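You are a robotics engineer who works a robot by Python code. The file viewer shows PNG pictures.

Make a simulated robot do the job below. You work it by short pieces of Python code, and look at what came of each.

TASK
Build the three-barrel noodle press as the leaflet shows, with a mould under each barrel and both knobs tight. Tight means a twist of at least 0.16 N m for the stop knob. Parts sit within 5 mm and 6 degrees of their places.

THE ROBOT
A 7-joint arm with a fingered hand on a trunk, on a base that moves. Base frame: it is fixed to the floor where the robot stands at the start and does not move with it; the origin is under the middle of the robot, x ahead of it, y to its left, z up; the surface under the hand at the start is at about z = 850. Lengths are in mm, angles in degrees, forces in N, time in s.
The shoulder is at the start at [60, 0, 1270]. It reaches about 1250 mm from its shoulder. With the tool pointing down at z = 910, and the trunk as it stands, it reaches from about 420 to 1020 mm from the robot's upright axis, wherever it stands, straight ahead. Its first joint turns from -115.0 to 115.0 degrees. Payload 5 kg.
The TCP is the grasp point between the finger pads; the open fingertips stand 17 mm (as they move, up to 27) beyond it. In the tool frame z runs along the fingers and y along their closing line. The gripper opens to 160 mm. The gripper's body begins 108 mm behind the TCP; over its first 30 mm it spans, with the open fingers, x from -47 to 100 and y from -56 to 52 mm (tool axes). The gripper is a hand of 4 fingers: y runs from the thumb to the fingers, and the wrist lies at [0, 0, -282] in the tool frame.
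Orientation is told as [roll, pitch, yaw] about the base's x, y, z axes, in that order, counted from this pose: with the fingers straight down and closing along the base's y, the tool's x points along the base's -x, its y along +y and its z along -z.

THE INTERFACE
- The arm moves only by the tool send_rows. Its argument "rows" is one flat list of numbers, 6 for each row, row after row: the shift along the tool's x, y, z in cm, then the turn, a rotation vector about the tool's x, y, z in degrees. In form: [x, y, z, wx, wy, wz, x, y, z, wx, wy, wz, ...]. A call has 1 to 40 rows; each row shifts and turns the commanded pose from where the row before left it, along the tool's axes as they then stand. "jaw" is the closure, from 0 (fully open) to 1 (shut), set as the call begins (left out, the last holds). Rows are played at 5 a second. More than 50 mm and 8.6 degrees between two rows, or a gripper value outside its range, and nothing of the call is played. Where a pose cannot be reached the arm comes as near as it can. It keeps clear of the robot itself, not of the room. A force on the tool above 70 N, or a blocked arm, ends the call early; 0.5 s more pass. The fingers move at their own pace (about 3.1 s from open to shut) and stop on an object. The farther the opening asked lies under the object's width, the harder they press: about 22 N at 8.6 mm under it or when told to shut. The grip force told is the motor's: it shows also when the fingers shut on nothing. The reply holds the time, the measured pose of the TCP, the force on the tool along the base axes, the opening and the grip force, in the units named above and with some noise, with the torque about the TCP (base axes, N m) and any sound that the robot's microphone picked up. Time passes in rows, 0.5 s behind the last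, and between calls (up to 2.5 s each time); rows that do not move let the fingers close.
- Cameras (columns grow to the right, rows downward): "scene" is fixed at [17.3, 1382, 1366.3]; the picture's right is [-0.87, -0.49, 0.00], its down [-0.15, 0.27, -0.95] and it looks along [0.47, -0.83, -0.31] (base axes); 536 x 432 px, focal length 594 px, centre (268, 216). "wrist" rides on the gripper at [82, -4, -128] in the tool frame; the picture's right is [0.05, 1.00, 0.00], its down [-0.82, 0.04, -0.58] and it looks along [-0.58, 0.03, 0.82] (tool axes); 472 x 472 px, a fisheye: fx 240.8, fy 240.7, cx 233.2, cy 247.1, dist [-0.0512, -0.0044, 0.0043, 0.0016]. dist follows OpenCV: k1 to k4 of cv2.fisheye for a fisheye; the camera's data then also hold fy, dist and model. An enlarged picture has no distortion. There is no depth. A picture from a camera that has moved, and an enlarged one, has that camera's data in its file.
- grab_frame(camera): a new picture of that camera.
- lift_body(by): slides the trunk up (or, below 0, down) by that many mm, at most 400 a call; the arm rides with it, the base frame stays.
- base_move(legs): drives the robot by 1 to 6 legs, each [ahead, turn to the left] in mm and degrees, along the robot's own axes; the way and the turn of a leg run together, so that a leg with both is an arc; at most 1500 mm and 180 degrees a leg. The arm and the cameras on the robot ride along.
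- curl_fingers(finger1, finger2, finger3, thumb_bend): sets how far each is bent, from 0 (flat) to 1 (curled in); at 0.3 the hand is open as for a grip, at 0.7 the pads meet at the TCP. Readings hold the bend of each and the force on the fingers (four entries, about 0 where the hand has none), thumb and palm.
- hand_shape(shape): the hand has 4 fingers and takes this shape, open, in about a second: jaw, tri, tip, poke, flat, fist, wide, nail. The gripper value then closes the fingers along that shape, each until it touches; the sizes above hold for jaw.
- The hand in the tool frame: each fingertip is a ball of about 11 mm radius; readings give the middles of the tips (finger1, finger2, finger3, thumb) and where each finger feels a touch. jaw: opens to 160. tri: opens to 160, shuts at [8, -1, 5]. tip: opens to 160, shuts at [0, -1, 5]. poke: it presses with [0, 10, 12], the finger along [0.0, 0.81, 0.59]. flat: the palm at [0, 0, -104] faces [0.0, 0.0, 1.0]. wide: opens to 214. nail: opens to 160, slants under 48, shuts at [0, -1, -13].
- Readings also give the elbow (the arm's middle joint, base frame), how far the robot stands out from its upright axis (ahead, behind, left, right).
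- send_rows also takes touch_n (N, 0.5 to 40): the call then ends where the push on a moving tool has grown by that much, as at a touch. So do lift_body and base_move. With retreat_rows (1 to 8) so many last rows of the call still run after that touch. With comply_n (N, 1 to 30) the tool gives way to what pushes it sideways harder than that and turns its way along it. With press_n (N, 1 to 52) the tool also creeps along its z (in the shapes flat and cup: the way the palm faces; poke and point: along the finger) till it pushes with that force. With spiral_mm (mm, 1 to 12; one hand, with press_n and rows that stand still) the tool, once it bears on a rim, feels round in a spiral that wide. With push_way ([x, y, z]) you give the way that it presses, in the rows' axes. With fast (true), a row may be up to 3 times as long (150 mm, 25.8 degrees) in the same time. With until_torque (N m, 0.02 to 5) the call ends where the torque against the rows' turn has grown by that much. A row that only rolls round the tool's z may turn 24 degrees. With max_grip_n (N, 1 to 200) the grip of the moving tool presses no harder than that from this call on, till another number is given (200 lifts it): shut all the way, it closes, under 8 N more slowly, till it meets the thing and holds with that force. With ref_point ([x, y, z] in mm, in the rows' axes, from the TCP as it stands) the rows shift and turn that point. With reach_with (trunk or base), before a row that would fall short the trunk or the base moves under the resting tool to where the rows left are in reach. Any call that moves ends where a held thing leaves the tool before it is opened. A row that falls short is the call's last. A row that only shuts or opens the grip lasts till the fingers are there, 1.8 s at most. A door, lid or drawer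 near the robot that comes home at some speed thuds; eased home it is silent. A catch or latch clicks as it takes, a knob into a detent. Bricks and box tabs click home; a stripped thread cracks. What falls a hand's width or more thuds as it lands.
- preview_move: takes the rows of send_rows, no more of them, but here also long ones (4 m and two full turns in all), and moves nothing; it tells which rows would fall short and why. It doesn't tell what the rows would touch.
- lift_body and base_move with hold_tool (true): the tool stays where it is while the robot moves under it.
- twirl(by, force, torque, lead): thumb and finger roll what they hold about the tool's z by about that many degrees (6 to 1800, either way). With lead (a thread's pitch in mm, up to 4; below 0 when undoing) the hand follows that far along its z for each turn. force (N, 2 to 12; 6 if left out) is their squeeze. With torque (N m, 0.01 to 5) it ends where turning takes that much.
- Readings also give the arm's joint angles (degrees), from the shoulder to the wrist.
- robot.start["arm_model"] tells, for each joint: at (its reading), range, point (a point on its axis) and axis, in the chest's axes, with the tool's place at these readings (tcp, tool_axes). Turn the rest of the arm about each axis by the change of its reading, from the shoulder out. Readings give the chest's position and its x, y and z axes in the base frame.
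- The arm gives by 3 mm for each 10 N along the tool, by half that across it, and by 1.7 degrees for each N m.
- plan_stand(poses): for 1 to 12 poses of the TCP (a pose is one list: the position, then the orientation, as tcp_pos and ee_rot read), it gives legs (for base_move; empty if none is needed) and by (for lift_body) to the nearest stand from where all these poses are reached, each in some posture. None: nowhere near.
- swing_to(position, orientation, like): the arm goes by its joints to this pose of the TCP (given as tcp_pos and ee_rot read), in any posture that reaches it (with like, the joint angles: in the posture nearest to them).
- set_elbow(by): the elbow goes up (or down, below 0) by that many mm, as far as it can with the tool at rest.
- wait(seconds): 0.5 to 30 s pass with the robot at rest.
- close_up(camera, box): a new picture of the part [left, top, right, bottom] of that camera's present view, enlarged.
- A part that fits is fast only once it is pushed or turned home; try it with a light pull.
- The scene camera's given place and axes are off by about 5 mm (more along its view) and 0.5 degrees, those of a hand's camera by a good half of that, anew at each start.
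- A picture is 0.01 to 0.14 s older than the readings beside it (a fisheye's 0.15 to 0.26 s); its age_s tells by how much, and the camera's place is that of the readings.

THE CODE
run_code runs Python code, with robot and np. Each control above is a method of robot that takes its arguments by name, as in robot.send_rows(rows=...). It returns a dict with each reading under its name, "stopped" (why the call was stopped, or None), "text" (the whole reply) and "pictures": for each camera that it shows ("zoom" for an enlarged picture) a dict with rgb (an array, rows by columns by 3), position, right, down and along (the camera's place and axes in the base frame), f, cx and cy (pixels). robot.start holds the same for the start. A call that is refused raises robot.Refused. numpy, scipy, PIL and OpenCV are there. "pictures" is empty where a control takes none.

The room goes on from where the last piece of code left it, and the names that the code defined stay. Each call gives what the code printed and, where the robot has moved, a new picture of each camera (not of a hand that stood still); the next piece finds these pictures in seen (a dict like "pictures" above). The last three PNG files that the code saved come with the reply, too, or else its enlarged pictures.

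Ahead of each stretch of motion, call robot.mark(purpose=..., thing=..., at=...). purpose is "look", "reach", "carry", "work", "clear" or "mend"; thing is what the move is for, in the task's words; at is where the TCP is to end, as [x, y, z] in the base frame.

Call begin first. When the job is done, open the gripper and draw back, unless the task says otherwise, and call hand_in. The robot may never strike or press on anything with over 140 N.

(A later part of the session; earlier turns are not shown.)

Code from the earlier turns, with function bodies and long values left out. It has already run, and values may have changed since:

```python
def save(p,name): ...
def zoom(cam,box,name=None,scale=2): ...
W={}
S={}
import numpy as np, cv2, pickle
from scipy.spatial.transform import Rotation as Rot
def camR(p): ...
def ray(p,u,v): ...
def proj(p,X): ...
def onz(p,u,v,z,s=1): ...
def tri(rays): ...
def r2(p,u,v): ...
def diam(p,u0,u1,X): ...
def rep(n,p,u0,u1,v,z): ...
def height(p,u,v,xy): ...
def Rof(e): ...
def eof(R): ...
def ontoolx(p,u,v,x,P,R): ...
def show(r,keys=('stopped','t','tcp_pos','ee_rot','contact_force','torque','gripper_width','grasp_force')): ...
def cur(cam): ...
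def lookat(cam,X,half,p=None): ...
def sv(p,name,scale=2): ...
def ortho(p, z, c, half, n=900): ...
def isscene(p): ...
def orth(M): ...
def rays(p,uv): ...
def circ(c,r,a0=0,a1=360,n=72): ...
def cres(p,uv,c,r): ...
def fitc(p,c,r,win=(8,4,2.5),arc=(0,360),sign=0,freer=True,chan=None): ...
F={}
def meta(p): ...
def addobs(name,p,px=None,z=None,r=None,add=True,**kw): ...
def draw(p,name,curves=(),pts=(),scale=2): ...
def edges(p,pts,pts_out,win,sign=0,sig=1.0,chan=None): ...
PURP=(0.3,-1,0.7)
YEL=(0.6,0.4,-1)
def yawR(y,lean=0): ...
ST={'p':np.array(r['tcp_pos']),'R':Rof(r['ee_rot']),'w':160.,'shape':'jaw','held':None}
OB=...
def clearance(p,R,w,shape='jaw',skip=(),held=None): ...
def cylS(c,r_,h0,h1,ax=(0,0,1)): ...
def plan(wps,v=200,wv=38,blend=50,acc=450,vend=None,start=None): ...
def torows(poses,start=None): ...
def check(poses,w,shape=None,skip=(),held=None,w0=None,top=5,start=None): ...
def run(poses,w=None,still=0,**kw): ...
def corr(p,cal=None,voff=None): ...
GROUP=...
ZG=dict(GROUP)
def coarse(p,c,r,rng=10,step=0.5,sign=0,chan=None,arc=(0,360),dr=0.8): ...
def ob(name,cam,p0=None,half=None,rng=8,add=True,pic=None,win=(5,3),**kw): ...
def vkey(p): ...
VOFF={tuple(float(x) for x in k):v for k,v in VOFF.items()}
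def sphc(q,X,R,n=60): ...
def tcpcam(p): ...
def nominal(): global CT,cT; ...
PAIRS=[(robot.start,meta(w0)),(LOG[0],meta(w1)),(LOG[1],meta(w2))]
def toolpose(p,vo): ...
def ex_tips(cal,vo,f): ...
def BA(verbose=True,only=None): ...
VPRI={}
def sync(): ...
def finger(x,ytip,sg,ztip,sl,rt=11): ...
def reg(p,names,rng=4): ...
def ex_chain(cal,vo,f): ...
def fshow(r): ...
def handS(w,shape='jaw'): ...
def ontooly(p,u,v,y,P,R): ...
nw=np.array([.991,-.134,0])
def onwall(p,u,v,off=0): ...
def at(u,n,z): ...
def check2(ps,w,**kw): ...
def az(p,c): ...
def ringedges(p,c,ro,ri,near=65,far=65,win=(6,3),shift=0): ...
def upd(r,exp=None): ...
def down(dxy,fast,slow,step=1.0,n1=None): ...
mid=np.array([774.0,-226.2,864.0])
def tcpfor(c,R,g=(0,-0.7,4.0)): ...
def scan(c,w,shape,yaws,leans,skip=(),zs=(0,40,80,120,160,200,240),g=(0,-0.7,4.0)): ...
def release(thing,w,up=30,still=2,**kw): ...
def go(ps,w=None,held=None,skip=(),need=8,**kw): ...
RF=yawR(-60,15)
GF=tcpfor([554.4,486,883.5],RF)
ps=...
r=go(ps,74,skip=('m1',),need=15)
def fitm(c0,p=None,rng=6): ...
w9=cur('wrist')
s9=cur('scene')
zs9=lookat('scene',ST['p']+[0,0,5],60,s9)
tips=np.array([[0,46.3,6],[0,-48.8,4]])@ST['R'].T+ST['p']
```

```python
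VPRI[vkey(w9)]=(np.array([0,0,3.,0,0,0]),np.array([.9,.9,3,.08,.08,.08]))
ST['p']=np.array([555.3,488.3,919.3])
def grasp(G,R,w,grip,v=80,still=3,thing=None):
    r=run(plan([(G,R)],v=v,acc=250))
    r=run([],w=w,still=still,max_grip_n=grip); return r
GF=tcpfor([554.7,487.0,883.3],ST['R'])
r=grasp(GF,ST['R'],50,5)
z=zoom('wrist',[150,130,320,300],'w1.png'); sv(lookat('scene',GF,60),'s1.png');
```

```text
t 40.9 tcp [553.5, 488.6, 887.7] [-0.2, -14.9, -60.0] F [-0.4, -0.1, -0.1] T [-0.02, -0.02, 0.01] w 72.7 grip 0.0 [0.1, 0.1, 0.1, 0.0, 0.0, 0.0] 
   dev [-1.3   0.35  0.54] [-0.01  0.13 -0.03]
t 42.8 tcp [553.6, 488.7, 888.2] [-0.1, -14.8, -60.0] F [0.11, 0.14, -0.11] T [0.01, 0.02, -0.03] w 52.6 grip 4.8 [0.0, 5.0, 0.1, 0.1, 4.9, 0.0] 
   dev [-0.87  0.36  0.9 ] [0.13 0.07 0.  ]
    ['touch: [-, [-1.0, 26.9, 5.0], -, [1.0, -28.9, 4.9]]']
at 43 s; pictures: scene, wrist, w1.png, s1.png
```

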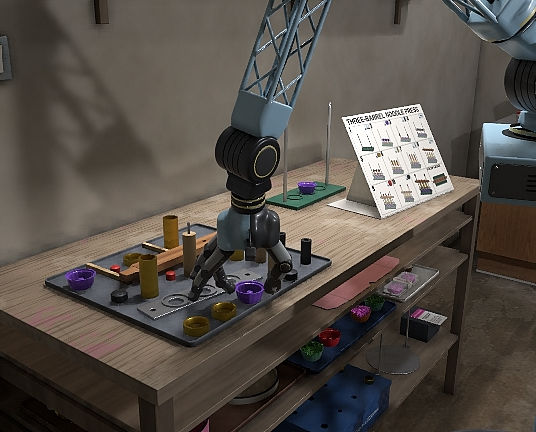

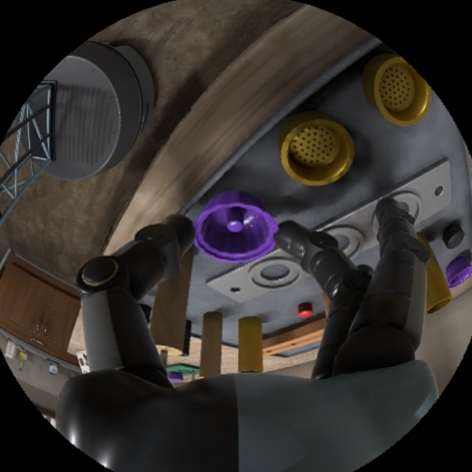

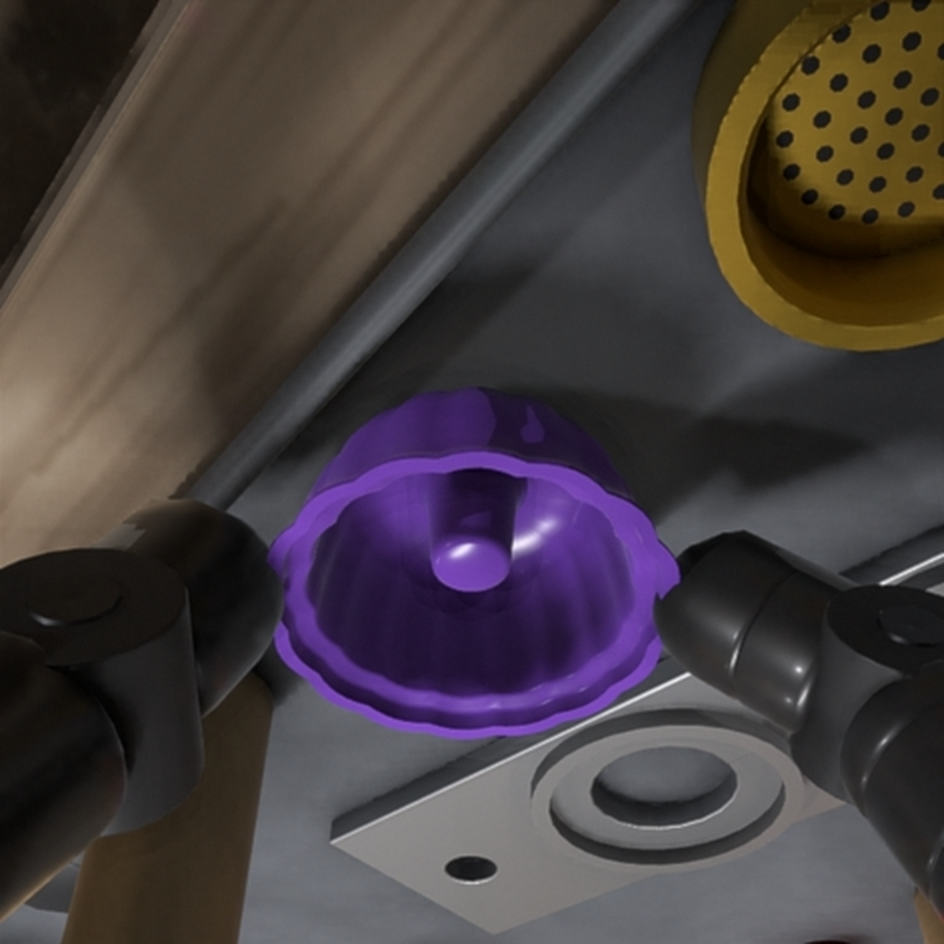

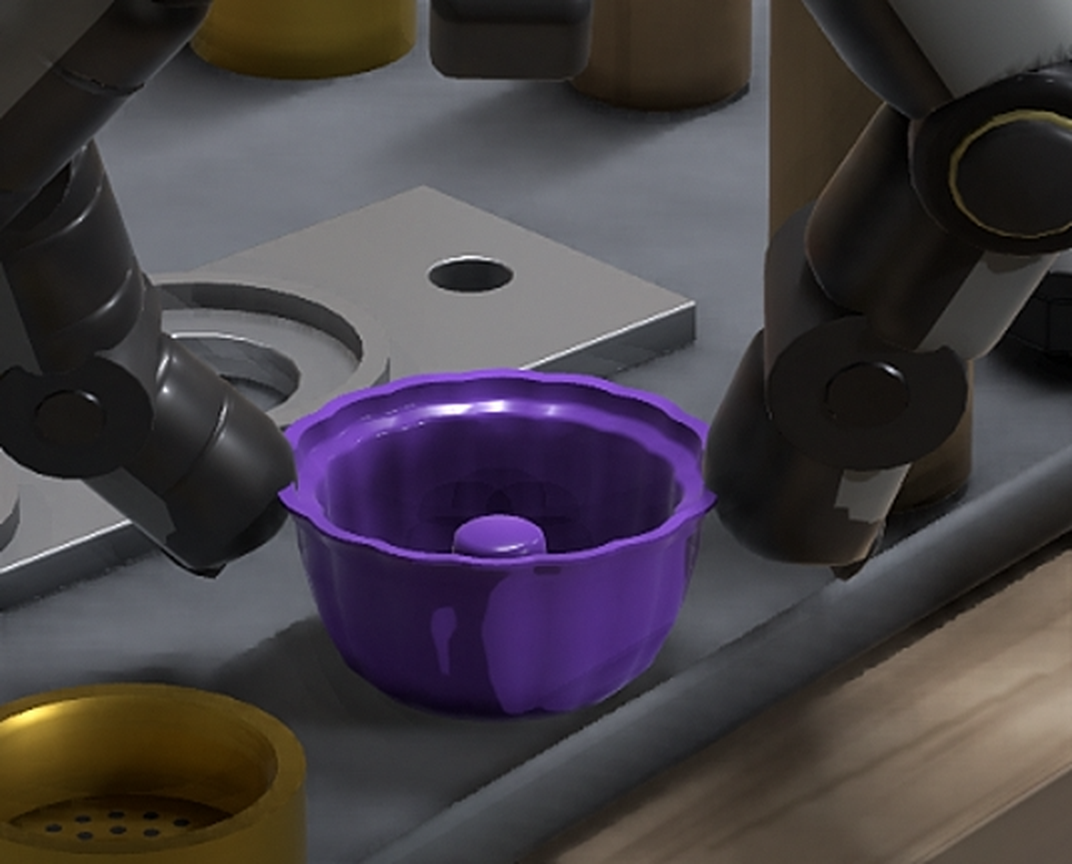

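```python
w10=cur('wrist'); PAIRS.append((r,meta(w10)))
reg(w10,['plH0','plH4'],rng=4)
for n in['d1','d2']: ob(n,'wrist',w10,sign=-1,chan=YEL,rng=4,arc=(az(w10,F[n])+70,az(w10,F[n])+290))
BA(only=['d1','d2','plH0','plH4']); print(VOFF[vkey(w10)],toolpose(w10,VOFF)[0],ST['p'])
del OB['mF']
def heldcyl(R,g,r_,above,below):
    ax=R.T@np.array([0,0,-1.]); return cylS(g,r_,-above,below,ax)
hm=heldcyl(ST['R'],[0,-.7,4],29.5,0,28.5)
RT=yawR(-88,15); T=tcpfor(at(-66,0,892.5),RT)
ps=plan([(ST['p']+[0,10,150],yawR(-60,15),70),(at(260,-70,1185),yawR(-75,15),90),(at(-30,-45,1185),RT,50),(T+[0,0,190],RT,50),(T+[0,0,20],RT)],v=230,acc=400,vend=250)
robot.mark(purpose='carry',thing='mould',at=T.tolist())
r=go(ps,held=hm,skip=('rimF','plate','m1'),need=12,still=2)
w11=cur('wrist'); s11=cur('scene'); PAIRS.append((r,meta(w11)))
c,Pt=fitm(ST['p']+ST['R']@[0,-.7,4],w11,rng=3)
sv(lookat('scene',at(-66,0,890),60,s11),'s1.png'); z11=zoom('wrist',[150,100,320,270],'w2.png')
```

```text
plH0     [615.26 390.99 859.94] d=11.93 n=72 sd=0.33 off [-0.14 -2.01]
plH4     [683.75 618.64 859.94] d=11.93 n=46 sd=0.50 off [ 0.51 -0.15]
d1       [563.79 561.28 870.09] d=46.28 n=72 sd=0.22 off [-0.22 -0.48]
d2       [574.76 632.94 870.09] d=46.22 n=72 sd=0.16 off [-0.19  0.31]
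wrist [-2.73 -2.22 -4.51 -0.02 -0.08  0.11] +- [0.71 0.45 0.81 0.06 0.08 0.09]
scene [ 1.79 -3.11  2.92 -0.08  0.19 -0.34] +- [2.62 1.43 2.61 0.05 0.1  0.06]
odo [ 2.28 -1.6  -0.05]
d1 [563.19 561.74 870.95  22.93]
d2 [573.98 632.78 870.95  22.93]
plH0 [614.8  392.9  860.68   5.9 ]
plH4 [682.39 619.01 860.68   5.9 ]
worst [(0.61, 'plH4', '(551.6, 63.4, 1282.7)'), (0.52, 'pB', 'S'), (0.44, 'plH4', 'S'), (0.41, 'pC', 'S'), (0.4, 'plH4', '(495.9, 584.0, 1022.2)')]
[ 0.59  0.   -0.28  0.02 -0.05  0.05] [554.28 489.05 888.23] [554.47 488.34 887.3 ]
30 rows; clearance [('gbase', (17.9, 29)), ('postF', (18.3, 25)), ('d1', (20.0, 1)), ('postN', (32.3, 18)), ('pA', (33.0, 0))]
wrist high: max z 1457, max n 765
t 49.3 tcp [764.7, -291.4, 916.7] [0.1, -15.3, -87.9] F [-0.32, 0.19, 0.18] T [0.02, 0.0, -0.03] w 52.6 grip 5.6 [0.0, 4.4, 0.1, 0.1, 4.4, 0.1] 
   dev [-1.46 -0.81  0.34] [-0.3  -0.11  0.13]
    ['touch: [-, [-0.9, 28.3, 5.6], -, [1.4, -29.9, 4.9]]']
mould [ 762.64 -293.56  912.7 ] d 58.8 tool by camera [ 764.22 -291.63  916.84] chain [ 765.28 -291.08  916.57]
at 49 s; pictures: scene, wrist, w1.png, s1.png, w2.png
```

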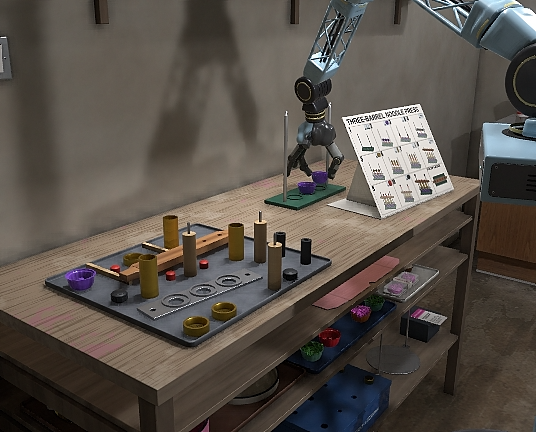

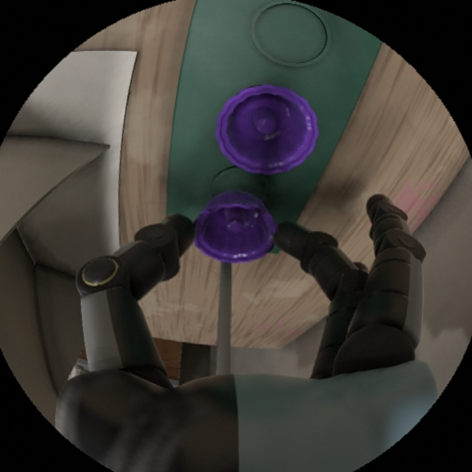

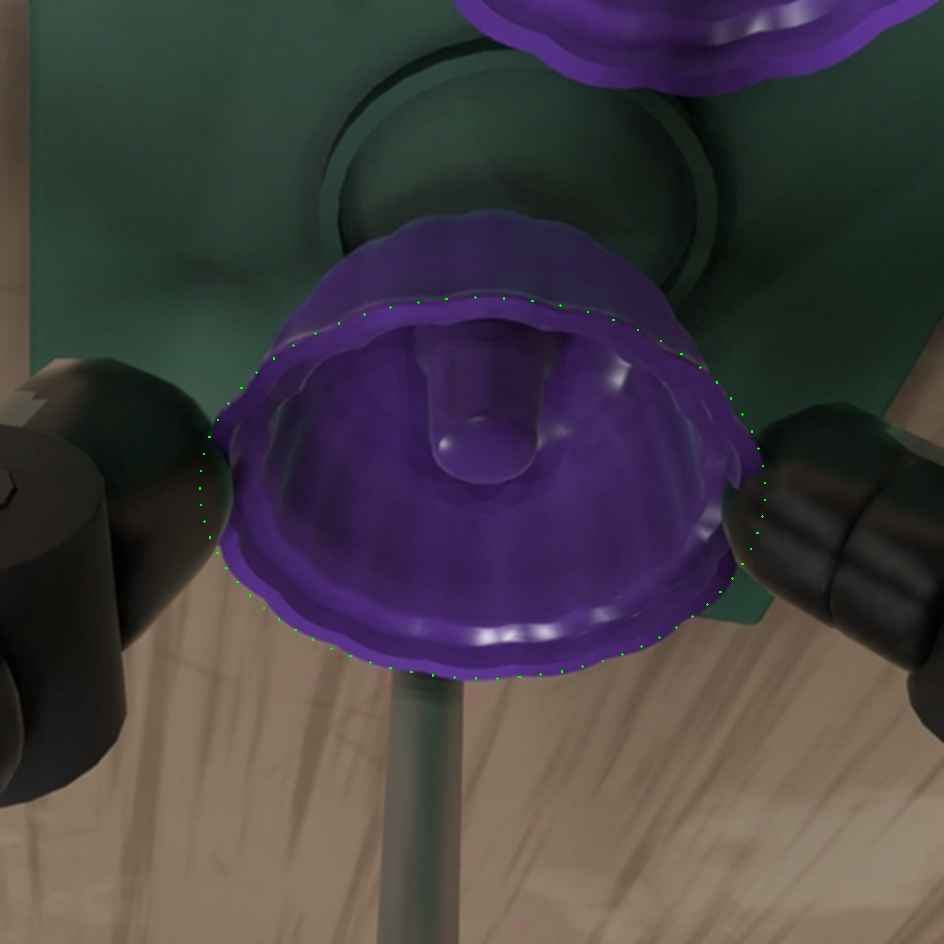

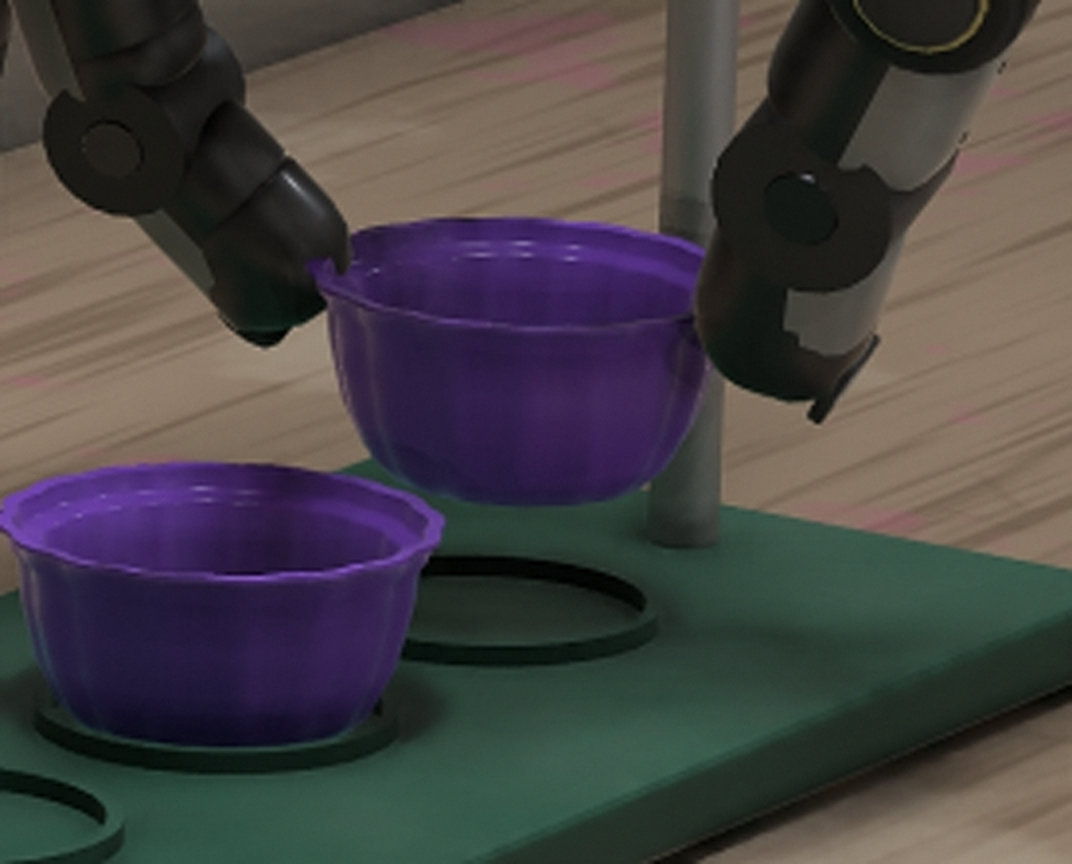

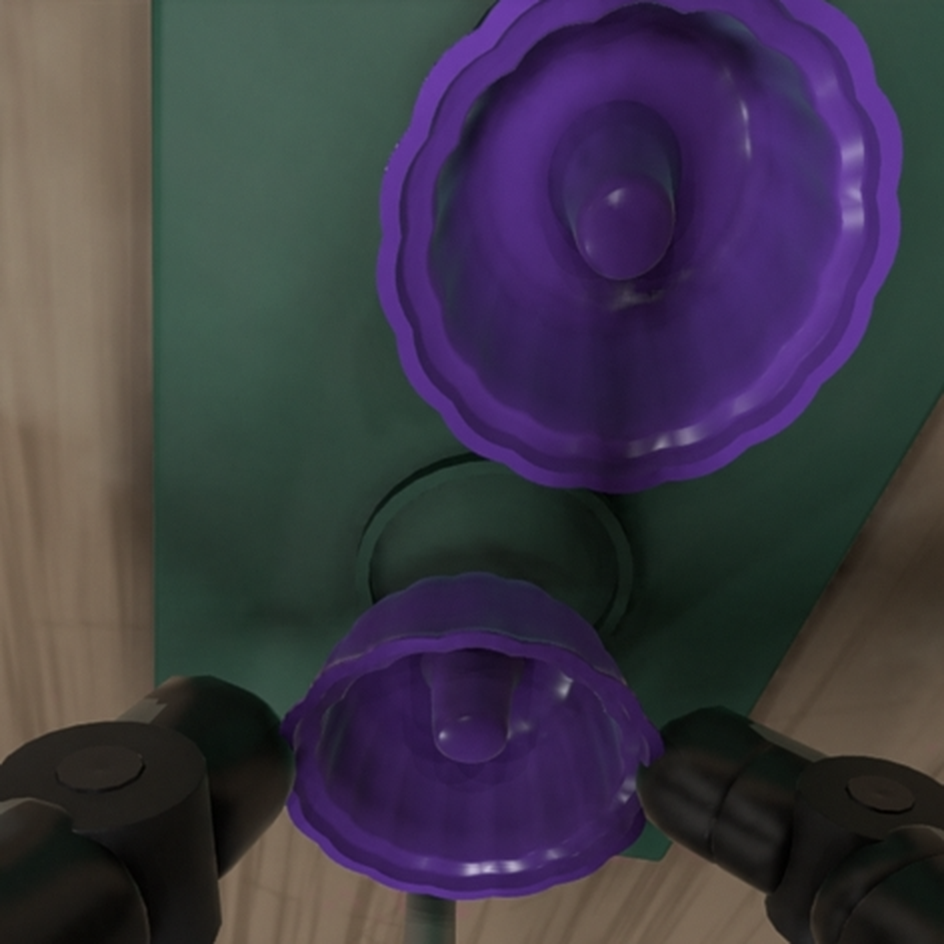

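```python
def ring_meas(p,u_,z=867.3,ro=24.5,ri=22.3,near=75,far=0,name='w2.png',win=(12,5,2.5)):
    zz=lookat('wrist',at(u_,0,z),36,p); c,E,e=ringedges(zz,at(u_,0,z),ro,ri,near=near,far=far,win=win)
    print('ring',u_,c,'nominal',at(u_,0,z),'e %.2f'%e,[len(uv) for k,uv in E])
    if name: draw(zz,name,[circ(c,ro),circ(c,ri)],[uv for k,uv in E])
    return c,zz,E
cr,_,_=ring_meas(w11,-66)
cr0,_,_=ring_meas(w11,66,near=65,far=65,name='w1.png')
print(cr-c)
```

```text
ring -66 [ 766.43 -291.32  867.3 ] nominal [ 765.49 -291.65  867.3 ] e 0.29 [34]
ring 66 [ 783.87 -161.05  867.3 ] nominal [ 782.51 -160.75  867.3 ] e 0.43 [40, 40]
[  3.79   2.23 -45.4 ]
at 49 s; pictures: w2.png, w1.png
```

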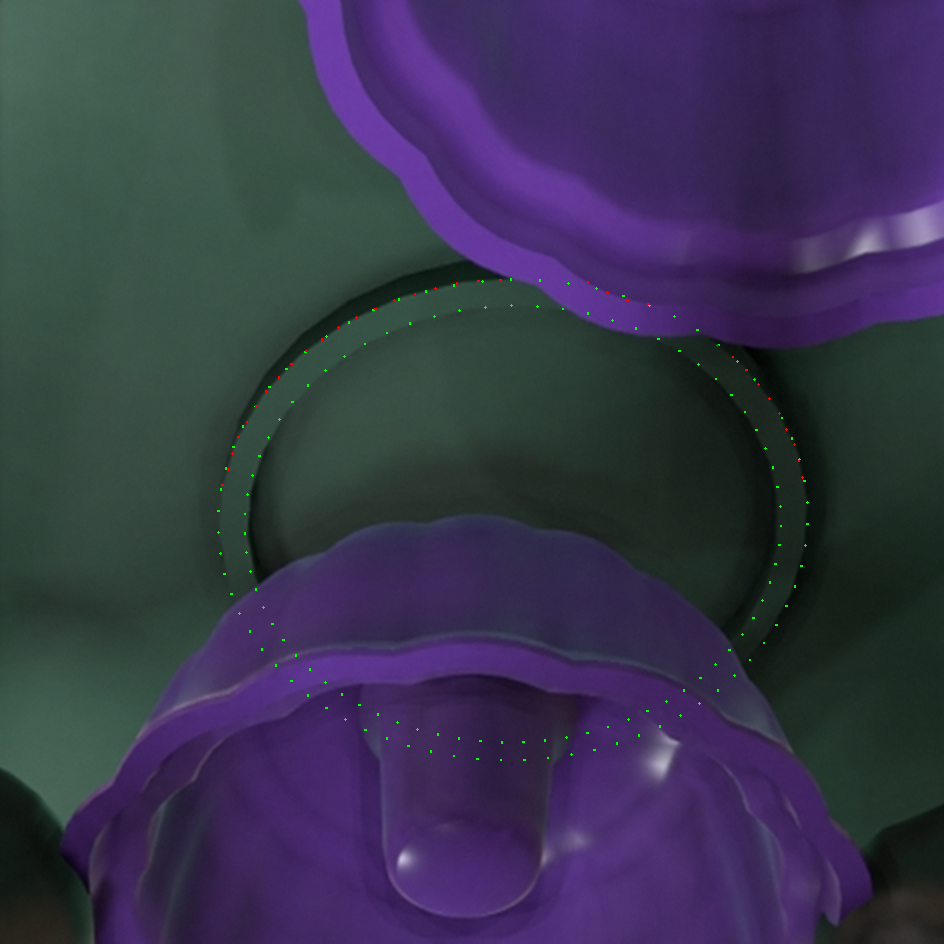

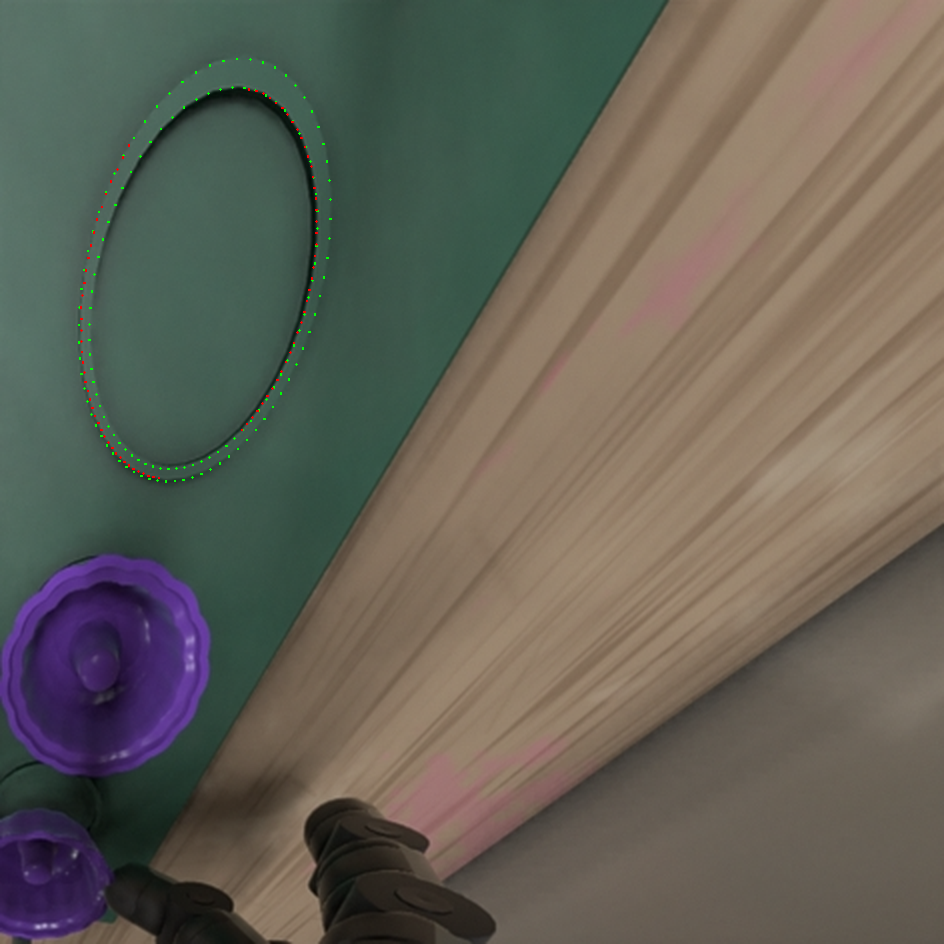

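```python
r=run(down([3.3,1.9],17,6),touch_n=2)
sv(lookat('scene',at(-66,0,880),60),'s1.png');
```

```text
t 51.8 tcp [768.0, -288.3, 896.0] [-0.1, -14.8, -87.9] F [-0.4, 0.1, 1.6] T [0.02, 0.0, 0.0] w 52.6 grip 4.9 [0.0, 4.1, 0.1, 0.0, 4.4, 0.1] STOP: stopped in row 10: the force on the tool changed by as much as was asked; the commanded pose now lies on the row's line, as far along as the tool got
    ['touch: [-, [-0.8, 28.4, 4.0], -, [0.7, -28.1, 4.7]]', "stopped in row 10: the force on the tool changed by as much as was asked; the commanded pose now lies on the row's line, as far along as the tool got"]
at 52 s; pictures: scene, wrist, s1.png
```

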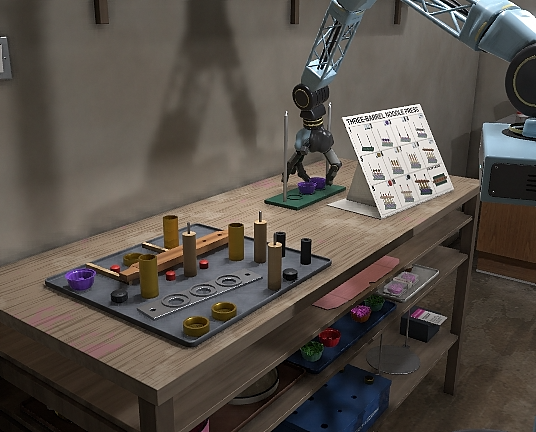

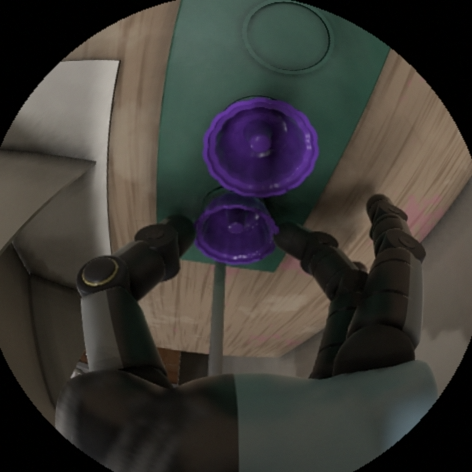

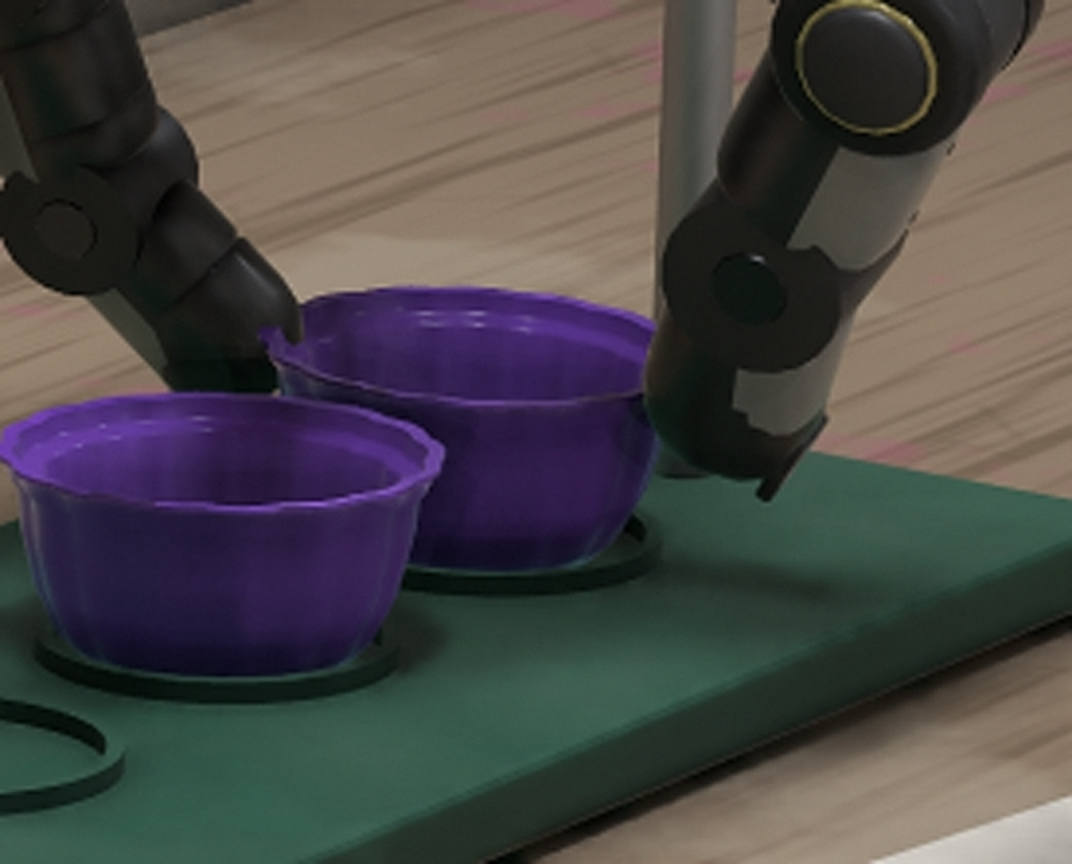

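```python
_upd=upd
def upd(r,exp=None):
    R_=ST['R']; r=_upd(r,exp)
    if r['stopped'] and exp is not None and Rot.from_matrix(exp[1]@R_.T).magnitude()<1e-3 and Rot.from_matrix(ST['Rm']@R_.T).magnitude()<np.radians(.6): ST['R']=R_
    return r
ST['R']=yawR(-87.92,15.0); ST['p']=np.array([768.2,-288.8,895.7])
OB['m2']=(*at(-66,0,0)[:2],29.5,864,892.5)
r=release('mould',74)
sv(lookat('scene',at(-50,0,880),60),'s1.png')
RL=yawR(-97,-15); GL=tcpfor([879.5,597,883.3],RL)
ps=plan([(ST['p']+[0,8,180],ST['R'],50),(at(-20,-45,1180),yawR(-88,12),45),(at(260,-60,1180),yawR(-92,3),90),(GL+[-10,-40,130],RL,80),(GL+[0,0,32],RL)],v=240,acc=400,vend=250)
robot.mark(purpose='reach',thing='mould',at=GL.tolist())
r=go(ps,74,skip=('m2',),need=15,still=2)
w12=cur('wrist'); PAIRS.append((r,meta(w12)))
c,Pt=fitm([879.5,597,883.5],w12)
sv(lookat('scene',at(-50,0,880),60),'s1.png');
```

```text
t 54.3 tcp [770.6, -287.6, 927.7] [0.0, -14.9, -87.9] F [0.1, 0.2, 0.3] T [0.03, -0.01, 0.02] w 73.1 grip 0.1 [0.0, 0.0, 0.0, 0.0, 0.0, 0.1] 
   dev [2.4 1.2 2. ] [0.1  0.   0.02]
29 rows; clearance [('mL', (24.8, 28)), ('postF', (30.8, 0)), ('postN', (31.3, 2)), ('m1', (44.2, 0)), ('rimB', (46.1, 28))]
wrist high: max z 1461, max n 768
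t 60.6 tcp [879.8, 594.6, 919.3] [-0.1, 15.0, -97.3] F [0.01, 0.2, -0.21] T [-0.01, -0.02, 0.02] w 73.2 grip 0.0 [0.0, 0.0, 0.1, 0.1, 0.1, 0.0] 
   dev [-0.27 -1.29  0.14] [ 0.01  0.1  -0.27]
mould [876.64 601.97 883.5 ] d 57.9 tool by camera [879.5  596.08 919.72] chain [879.91 595.11 919.25]
at 61 s; pictures: scene, wrist, w1.png, s1.png
```

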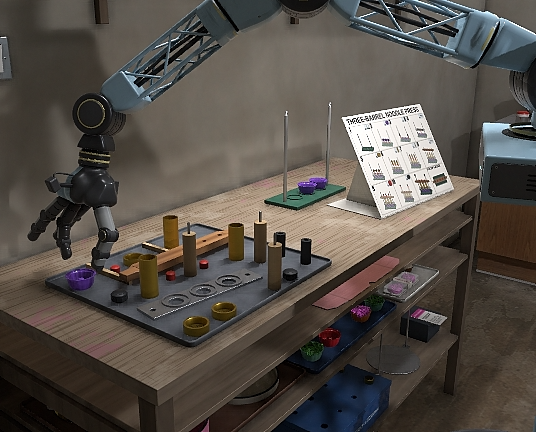

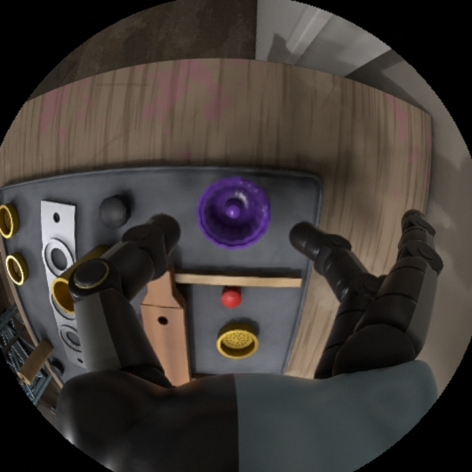

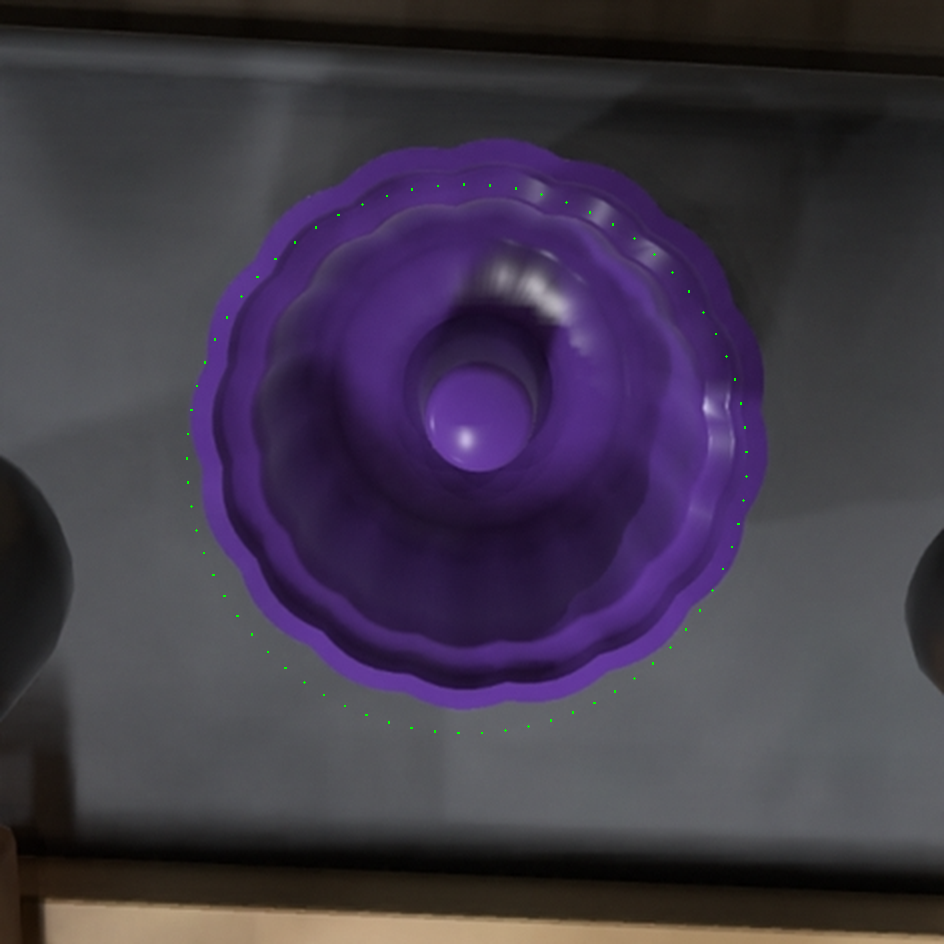

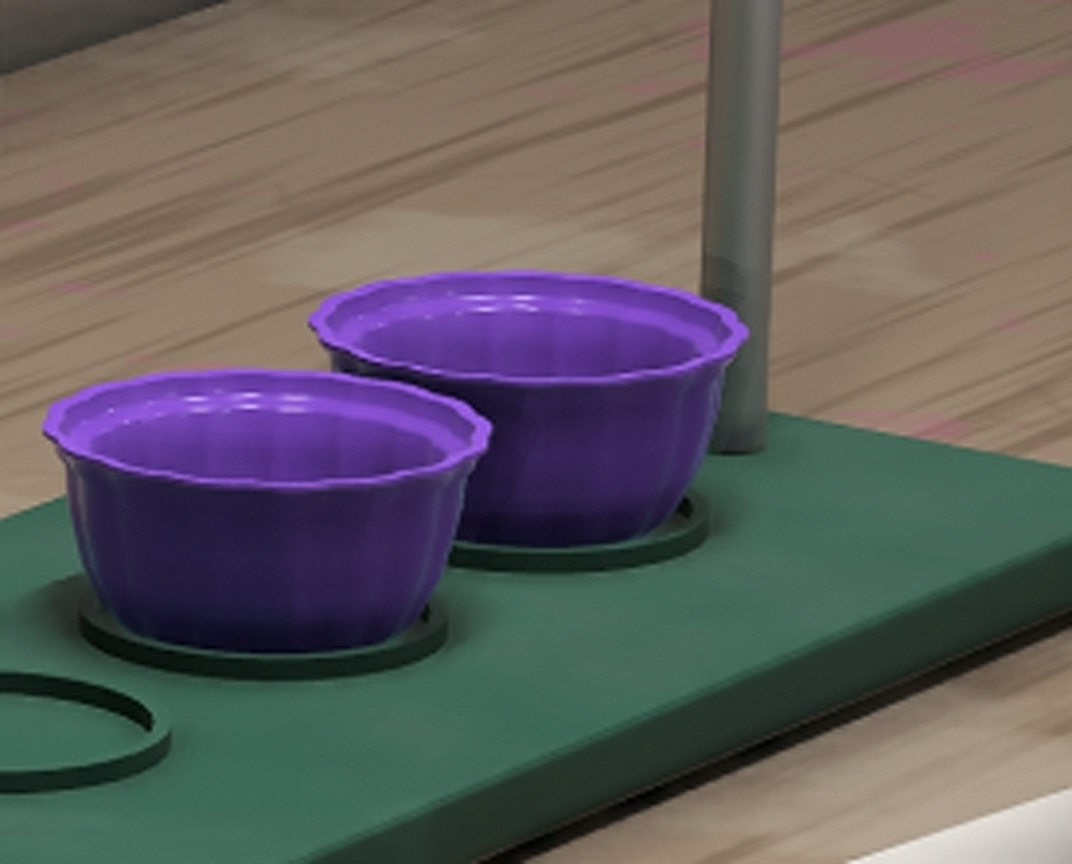

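```python
reg(w12,['plH4','barH4'],rng=5)
F['d3']=np.array([869.5,456,871,22.9]); addobs('d3',W['t1b'],(293,687),win=(3,2))
ob('d3','wrist',w12,sign=-1,chan=YEL,rng=6,arc=(az(w12,F['d3'])+70,az(w12,F['d3'])+290))
BA(only=['d3','barH4','plH4']); print(VOFF[vkey(w12)])
c,Pt=fitm([877.5,605,883.5],w12)
zk=lookat('wrist',[770,615,868],30,w12); sv(zk,'w2.png')
zc=lookat('wrist',[868,517,866],25,w12); sv(zc,'w3.png');
```

```text
plH4     [680.81 620.18 860.68] d=12.14 n=69 sd=0.49 off [-1.58  1.17]
barH4    [799.4  504.89 882.98] d=11.45 n=72 sd=0.14 off [-0.88  1.09]
d3       [872.03 455.4  871.  ] d=45.75 n=72 sd=0.08
d3       [871.47 456.6  871.  ] d=45.96 n=72 sd=0.14 off [1.97 0.6 ]
wrist [-2.85 -2.3  -4.91 -0.04 -0.03  0.08] +- [0.68 0.43 0.74 0.05 0.07 0.08]
scene [ 2.87 -3.27  1.83 -0.08  0.15 -0.36] +- [2.32 1.23 2.34 0.04 0.09 0.05]
odo [ 2.48 -1.62 -0.05]
barH4 [800.14 504.41 883.18   5.73]
d3 [872.1  456.01 871.14  22.94]
plH4 [681.99 619.44 860.89   5.94]
worst [(0.64, 'plH4', '(551.6, 63.4, 1282.7)'), (0.56, 'plH4', '(881.5, 642.6, 1064.6)'), (0.51, 'pB', 'S'), (0.49, 'plH4', 'S'), (0.41, 'pC', 'S')]
[ 0.31 -0.75 -0.54 -0.03 -0.05 -0.01]
mould [878.74 604.82 883.5 ] d 59.0 tool by camera [879.93 595.26 919.2 ] chain [879.91 595.11 919.25]
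at 61 s; pictures: w1.png, w2.png, w3.png
```

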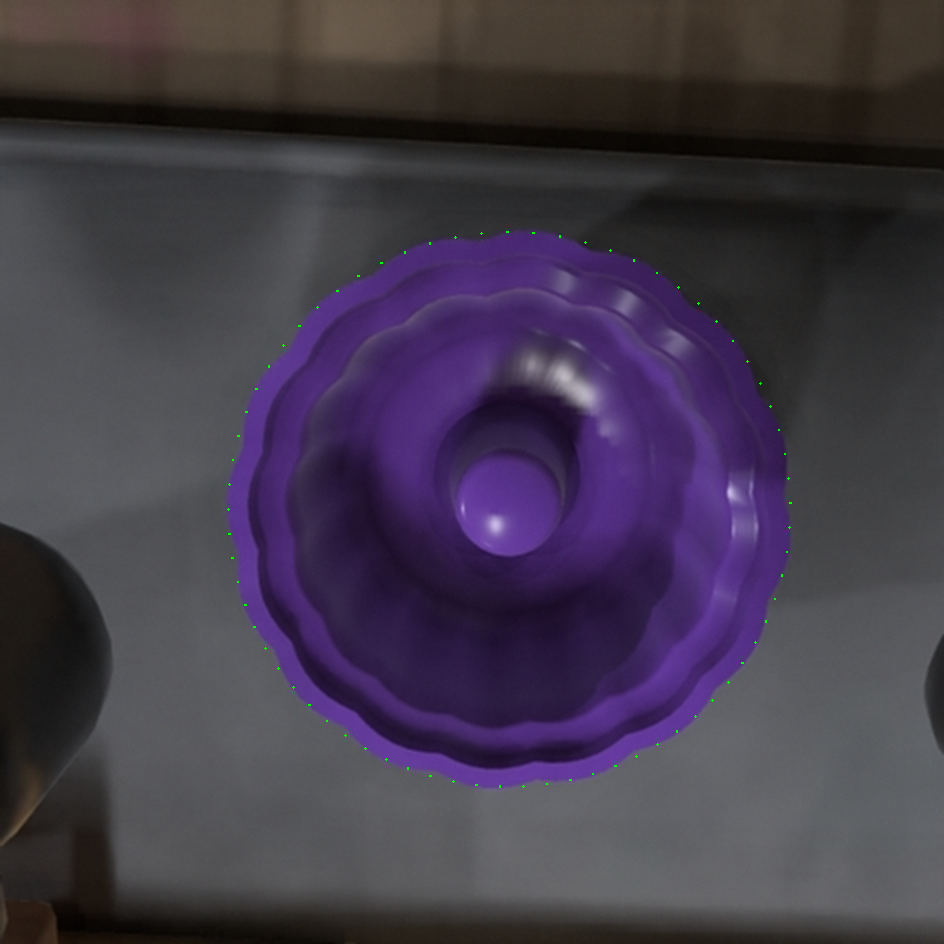

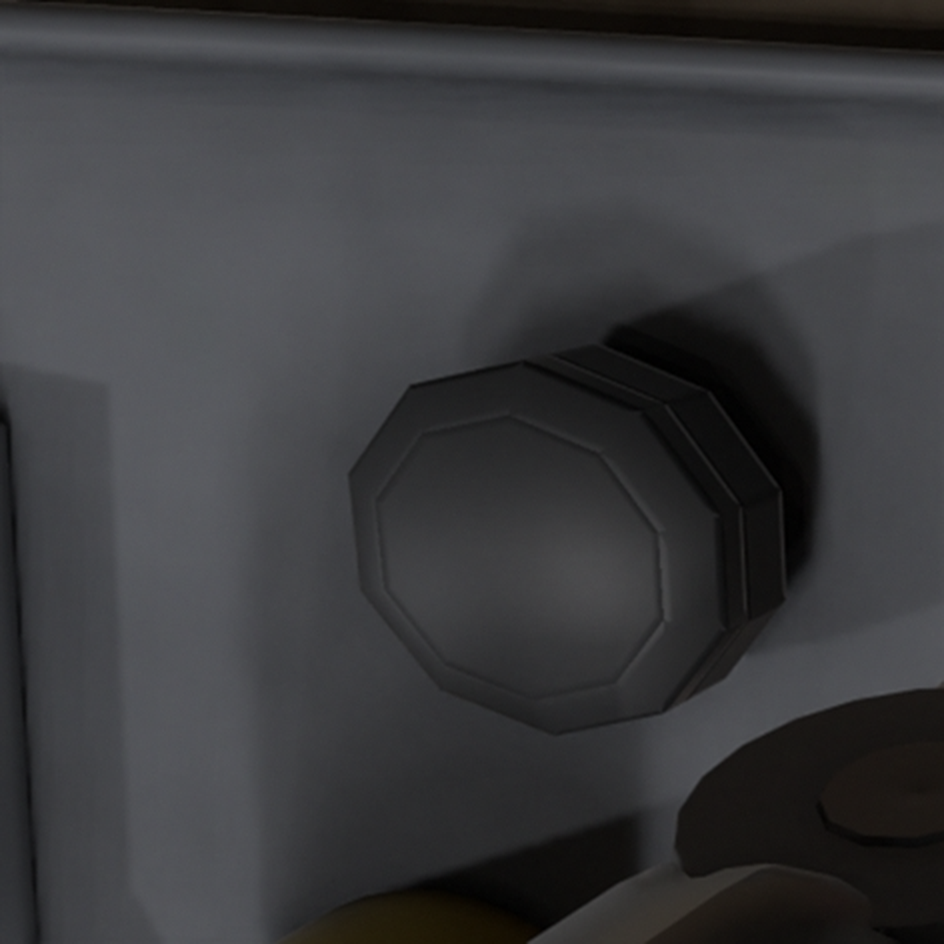

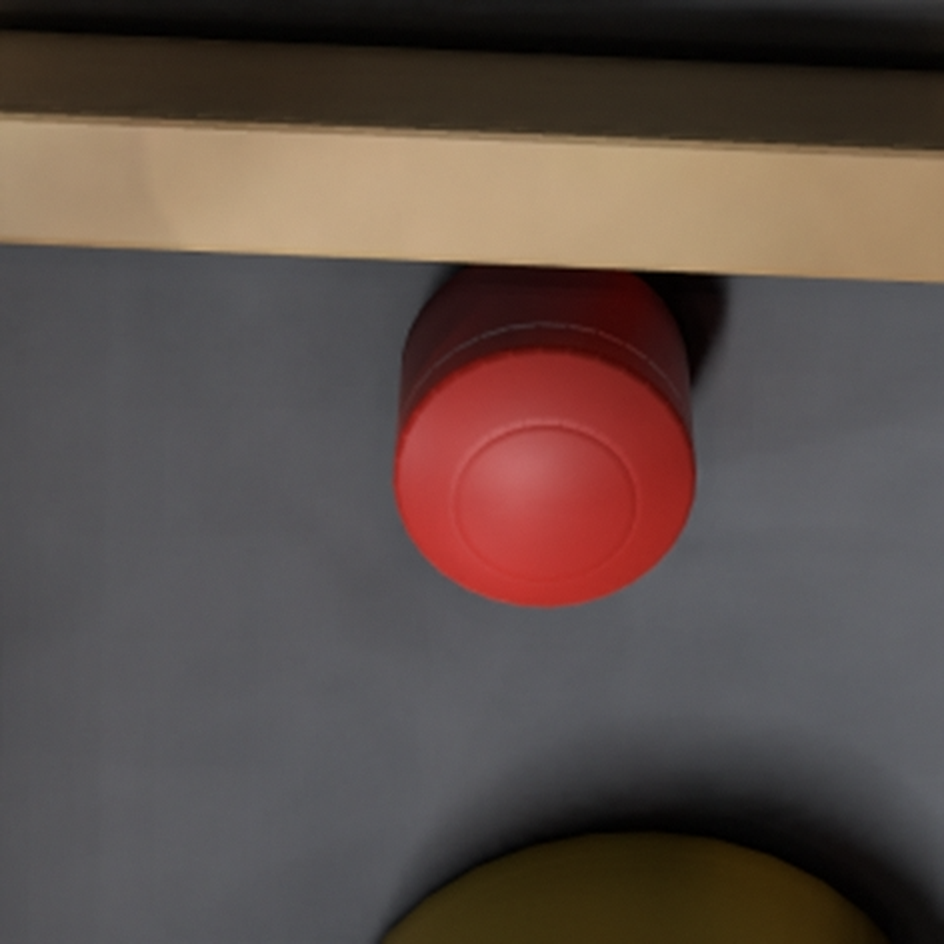

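```python
sync(); OB['mL']=(878.7,604.8,29.5,855,883.5)
GL=tcpfor([878.7,604.8,883.3],ST['R'])
robot.mark(purpose='reach',thing='mould',at=GL.tolist())
ps=plan([(GL+[0,0,20],ST['R'],8),(GL,ST['R'])],v=80,acc=250); check(ps,74)
r=run(ps); r=run([],w=50,still=3,max_grip_n=5)
z=zoom('wrist',[150,130,320,300],'w1.png')
del OB['mL']
hm=heldcyl(ST['R'],[0,-.7,4],29.5,0,28.5)
RT=yawR(-61,-15); T=tcpfor(at(66,0,892.5),RT)
ps=plan([(ST['p']+[-5,-10,130],ST['R'],70),(at(300,-50,1188),yawR(-72,3),90),(at(60,-12,1188),yawR(-61,3),40),(T+[0,0,165],RT,40),(T+[0,0,20],RT)],v=220,acc=400,vend=200)
check2(ps,52,held=hm)
```

```text
4 rows; clearance [('mL', (7.3, 3)), ('floor', (16.3, 3)), ('rimB', (19.7, 3)), ('rimL', (19.8, 3)), ('k2', (32.8, 3))]
t 61.7 tcp [879.7, 603.6, 888.1] [-0.1, 14.9, -97.3] F [0.1, 0.1, -0.2] T [0.02, -0.03, -0.02] w 73.2 grip 0.1 [0.0, 0.0, 0.0, 0.0, 0.1, 0.1] 
   dev [ 0.43 -0.09  0.94] [-0.09  0.07 -0.16]
t 63.6 tcp [880.0, 603.6, 888.3] [-0.1, 15.0, -97.3] F [-0.04, -0.08, 0.35] T [-0.01, 0.03, -0.02] w 53.1 grip 4.8 [0.0, 4.3, 0.0, 0.0, 4.4, 0.1] 
   dev [ 0.62 -0.06  0.9 ] [ 0.02  0.04 -0.13]
    ['touch: [-, [0.8, 27.5, 5.7], -, [-2.3, -29.2, 4.9]]']
31 rows; clearance [('rimL', (-2.6, 0)), ('m1', (7.6, 30)), ('postN', (11.2, 27)), ('gbase', (18.0, 30))]
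31 rows; clearance [('postN', (11.2, 27)), ('postF', (72.0, 30)), ('leaf', (74.5, 24)), ('wall', (120.0, 25))]
wrist high: max z 1470, max n 797
at 64 s; pictures: scene, wrist, w1.png
```

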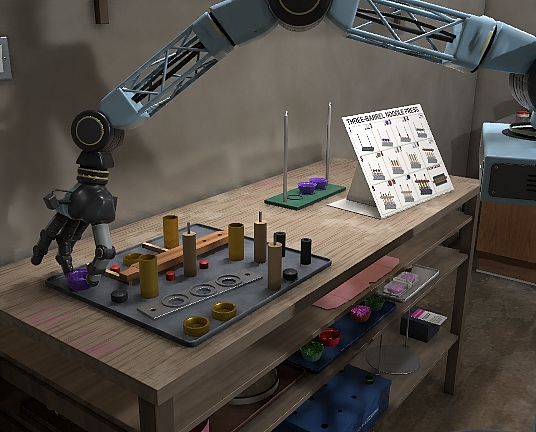

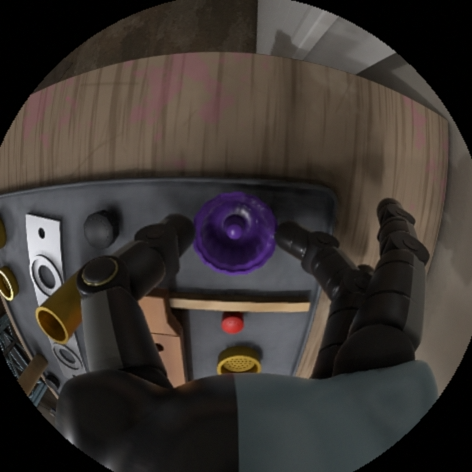

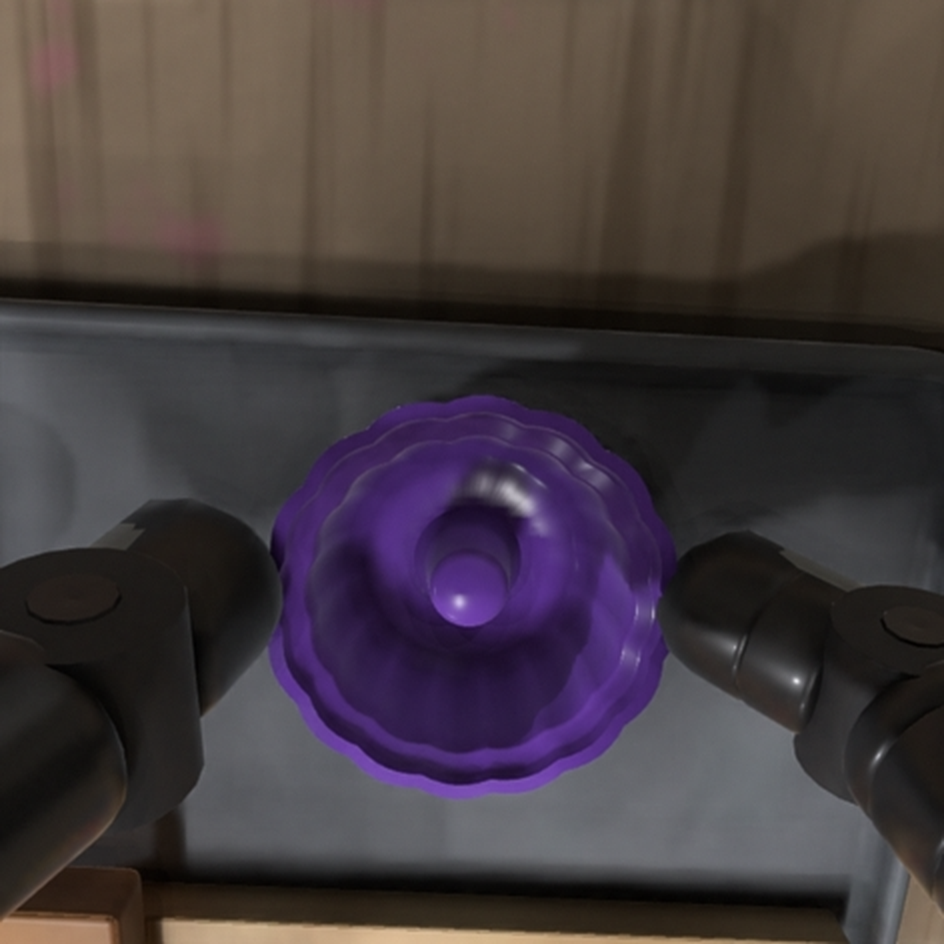

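```python
robot.mark(purpose='carry',thing='mould',at=T.tolist())
r=go(ps,held=hm,skip=('rimL','m1'),need=10,still=2)
w13=cur('wrist'); s13=cur('scene'); PAIRS.append((r,meta(w13)))
c,Pt=fitm(ST['p']+ST['R']@[0,-.7,4.5],w13,rng=3)
cr,_,_=ring_meas(w13,66,near=50)
print(cr-c)
zs13=lookat('scene',at(66,0,890),60,s13); draw(zs13,'s1.png',[circ(c,29.3),circ(cr,24.5)])
```

```text
31 rows; clearance [('postN', (11.2, 27)), ('gbase', (18.0, 30)), ('rimB', (29.3, 0)), ('stick1', (33.2, 0)), ('bar', (41.7, 1))]
wrist high: max z 1470, max n 797
t 70.4 tcp [787.2, -159.6, 916.2] [0.0, 15.0, -60.9] F [-0.03, -0.72, -0.29] T [-0.05, -0.01, -0.02] w 52.8 grip 5.1 [0.1, 4.0, 0.0, 0.0, 4.0, 0.0] 
   dev [ 3.58  1.72 -0.16] [-0.  -0.   0.1]
    ['touch: [-, [1.2, 28.0, 6.4], -, [-2.4, -29.1, 5.2]]']
mould [ 785.88 -159.71  911.92] d 59.5 tool by camera [ 787.47 -159.84  917.62] chain [ 785.77 -160.29  916.27]
ring 66 [ 783.78 -161.06  867.3 ] nominal [ 782.51 -160.75  867.3 ] e 0.28 [25]
[ -2.1   -1.35 -44.62]
at 70 s; pictures: scene, wrist, w1.png, w2.png, s1.png
```

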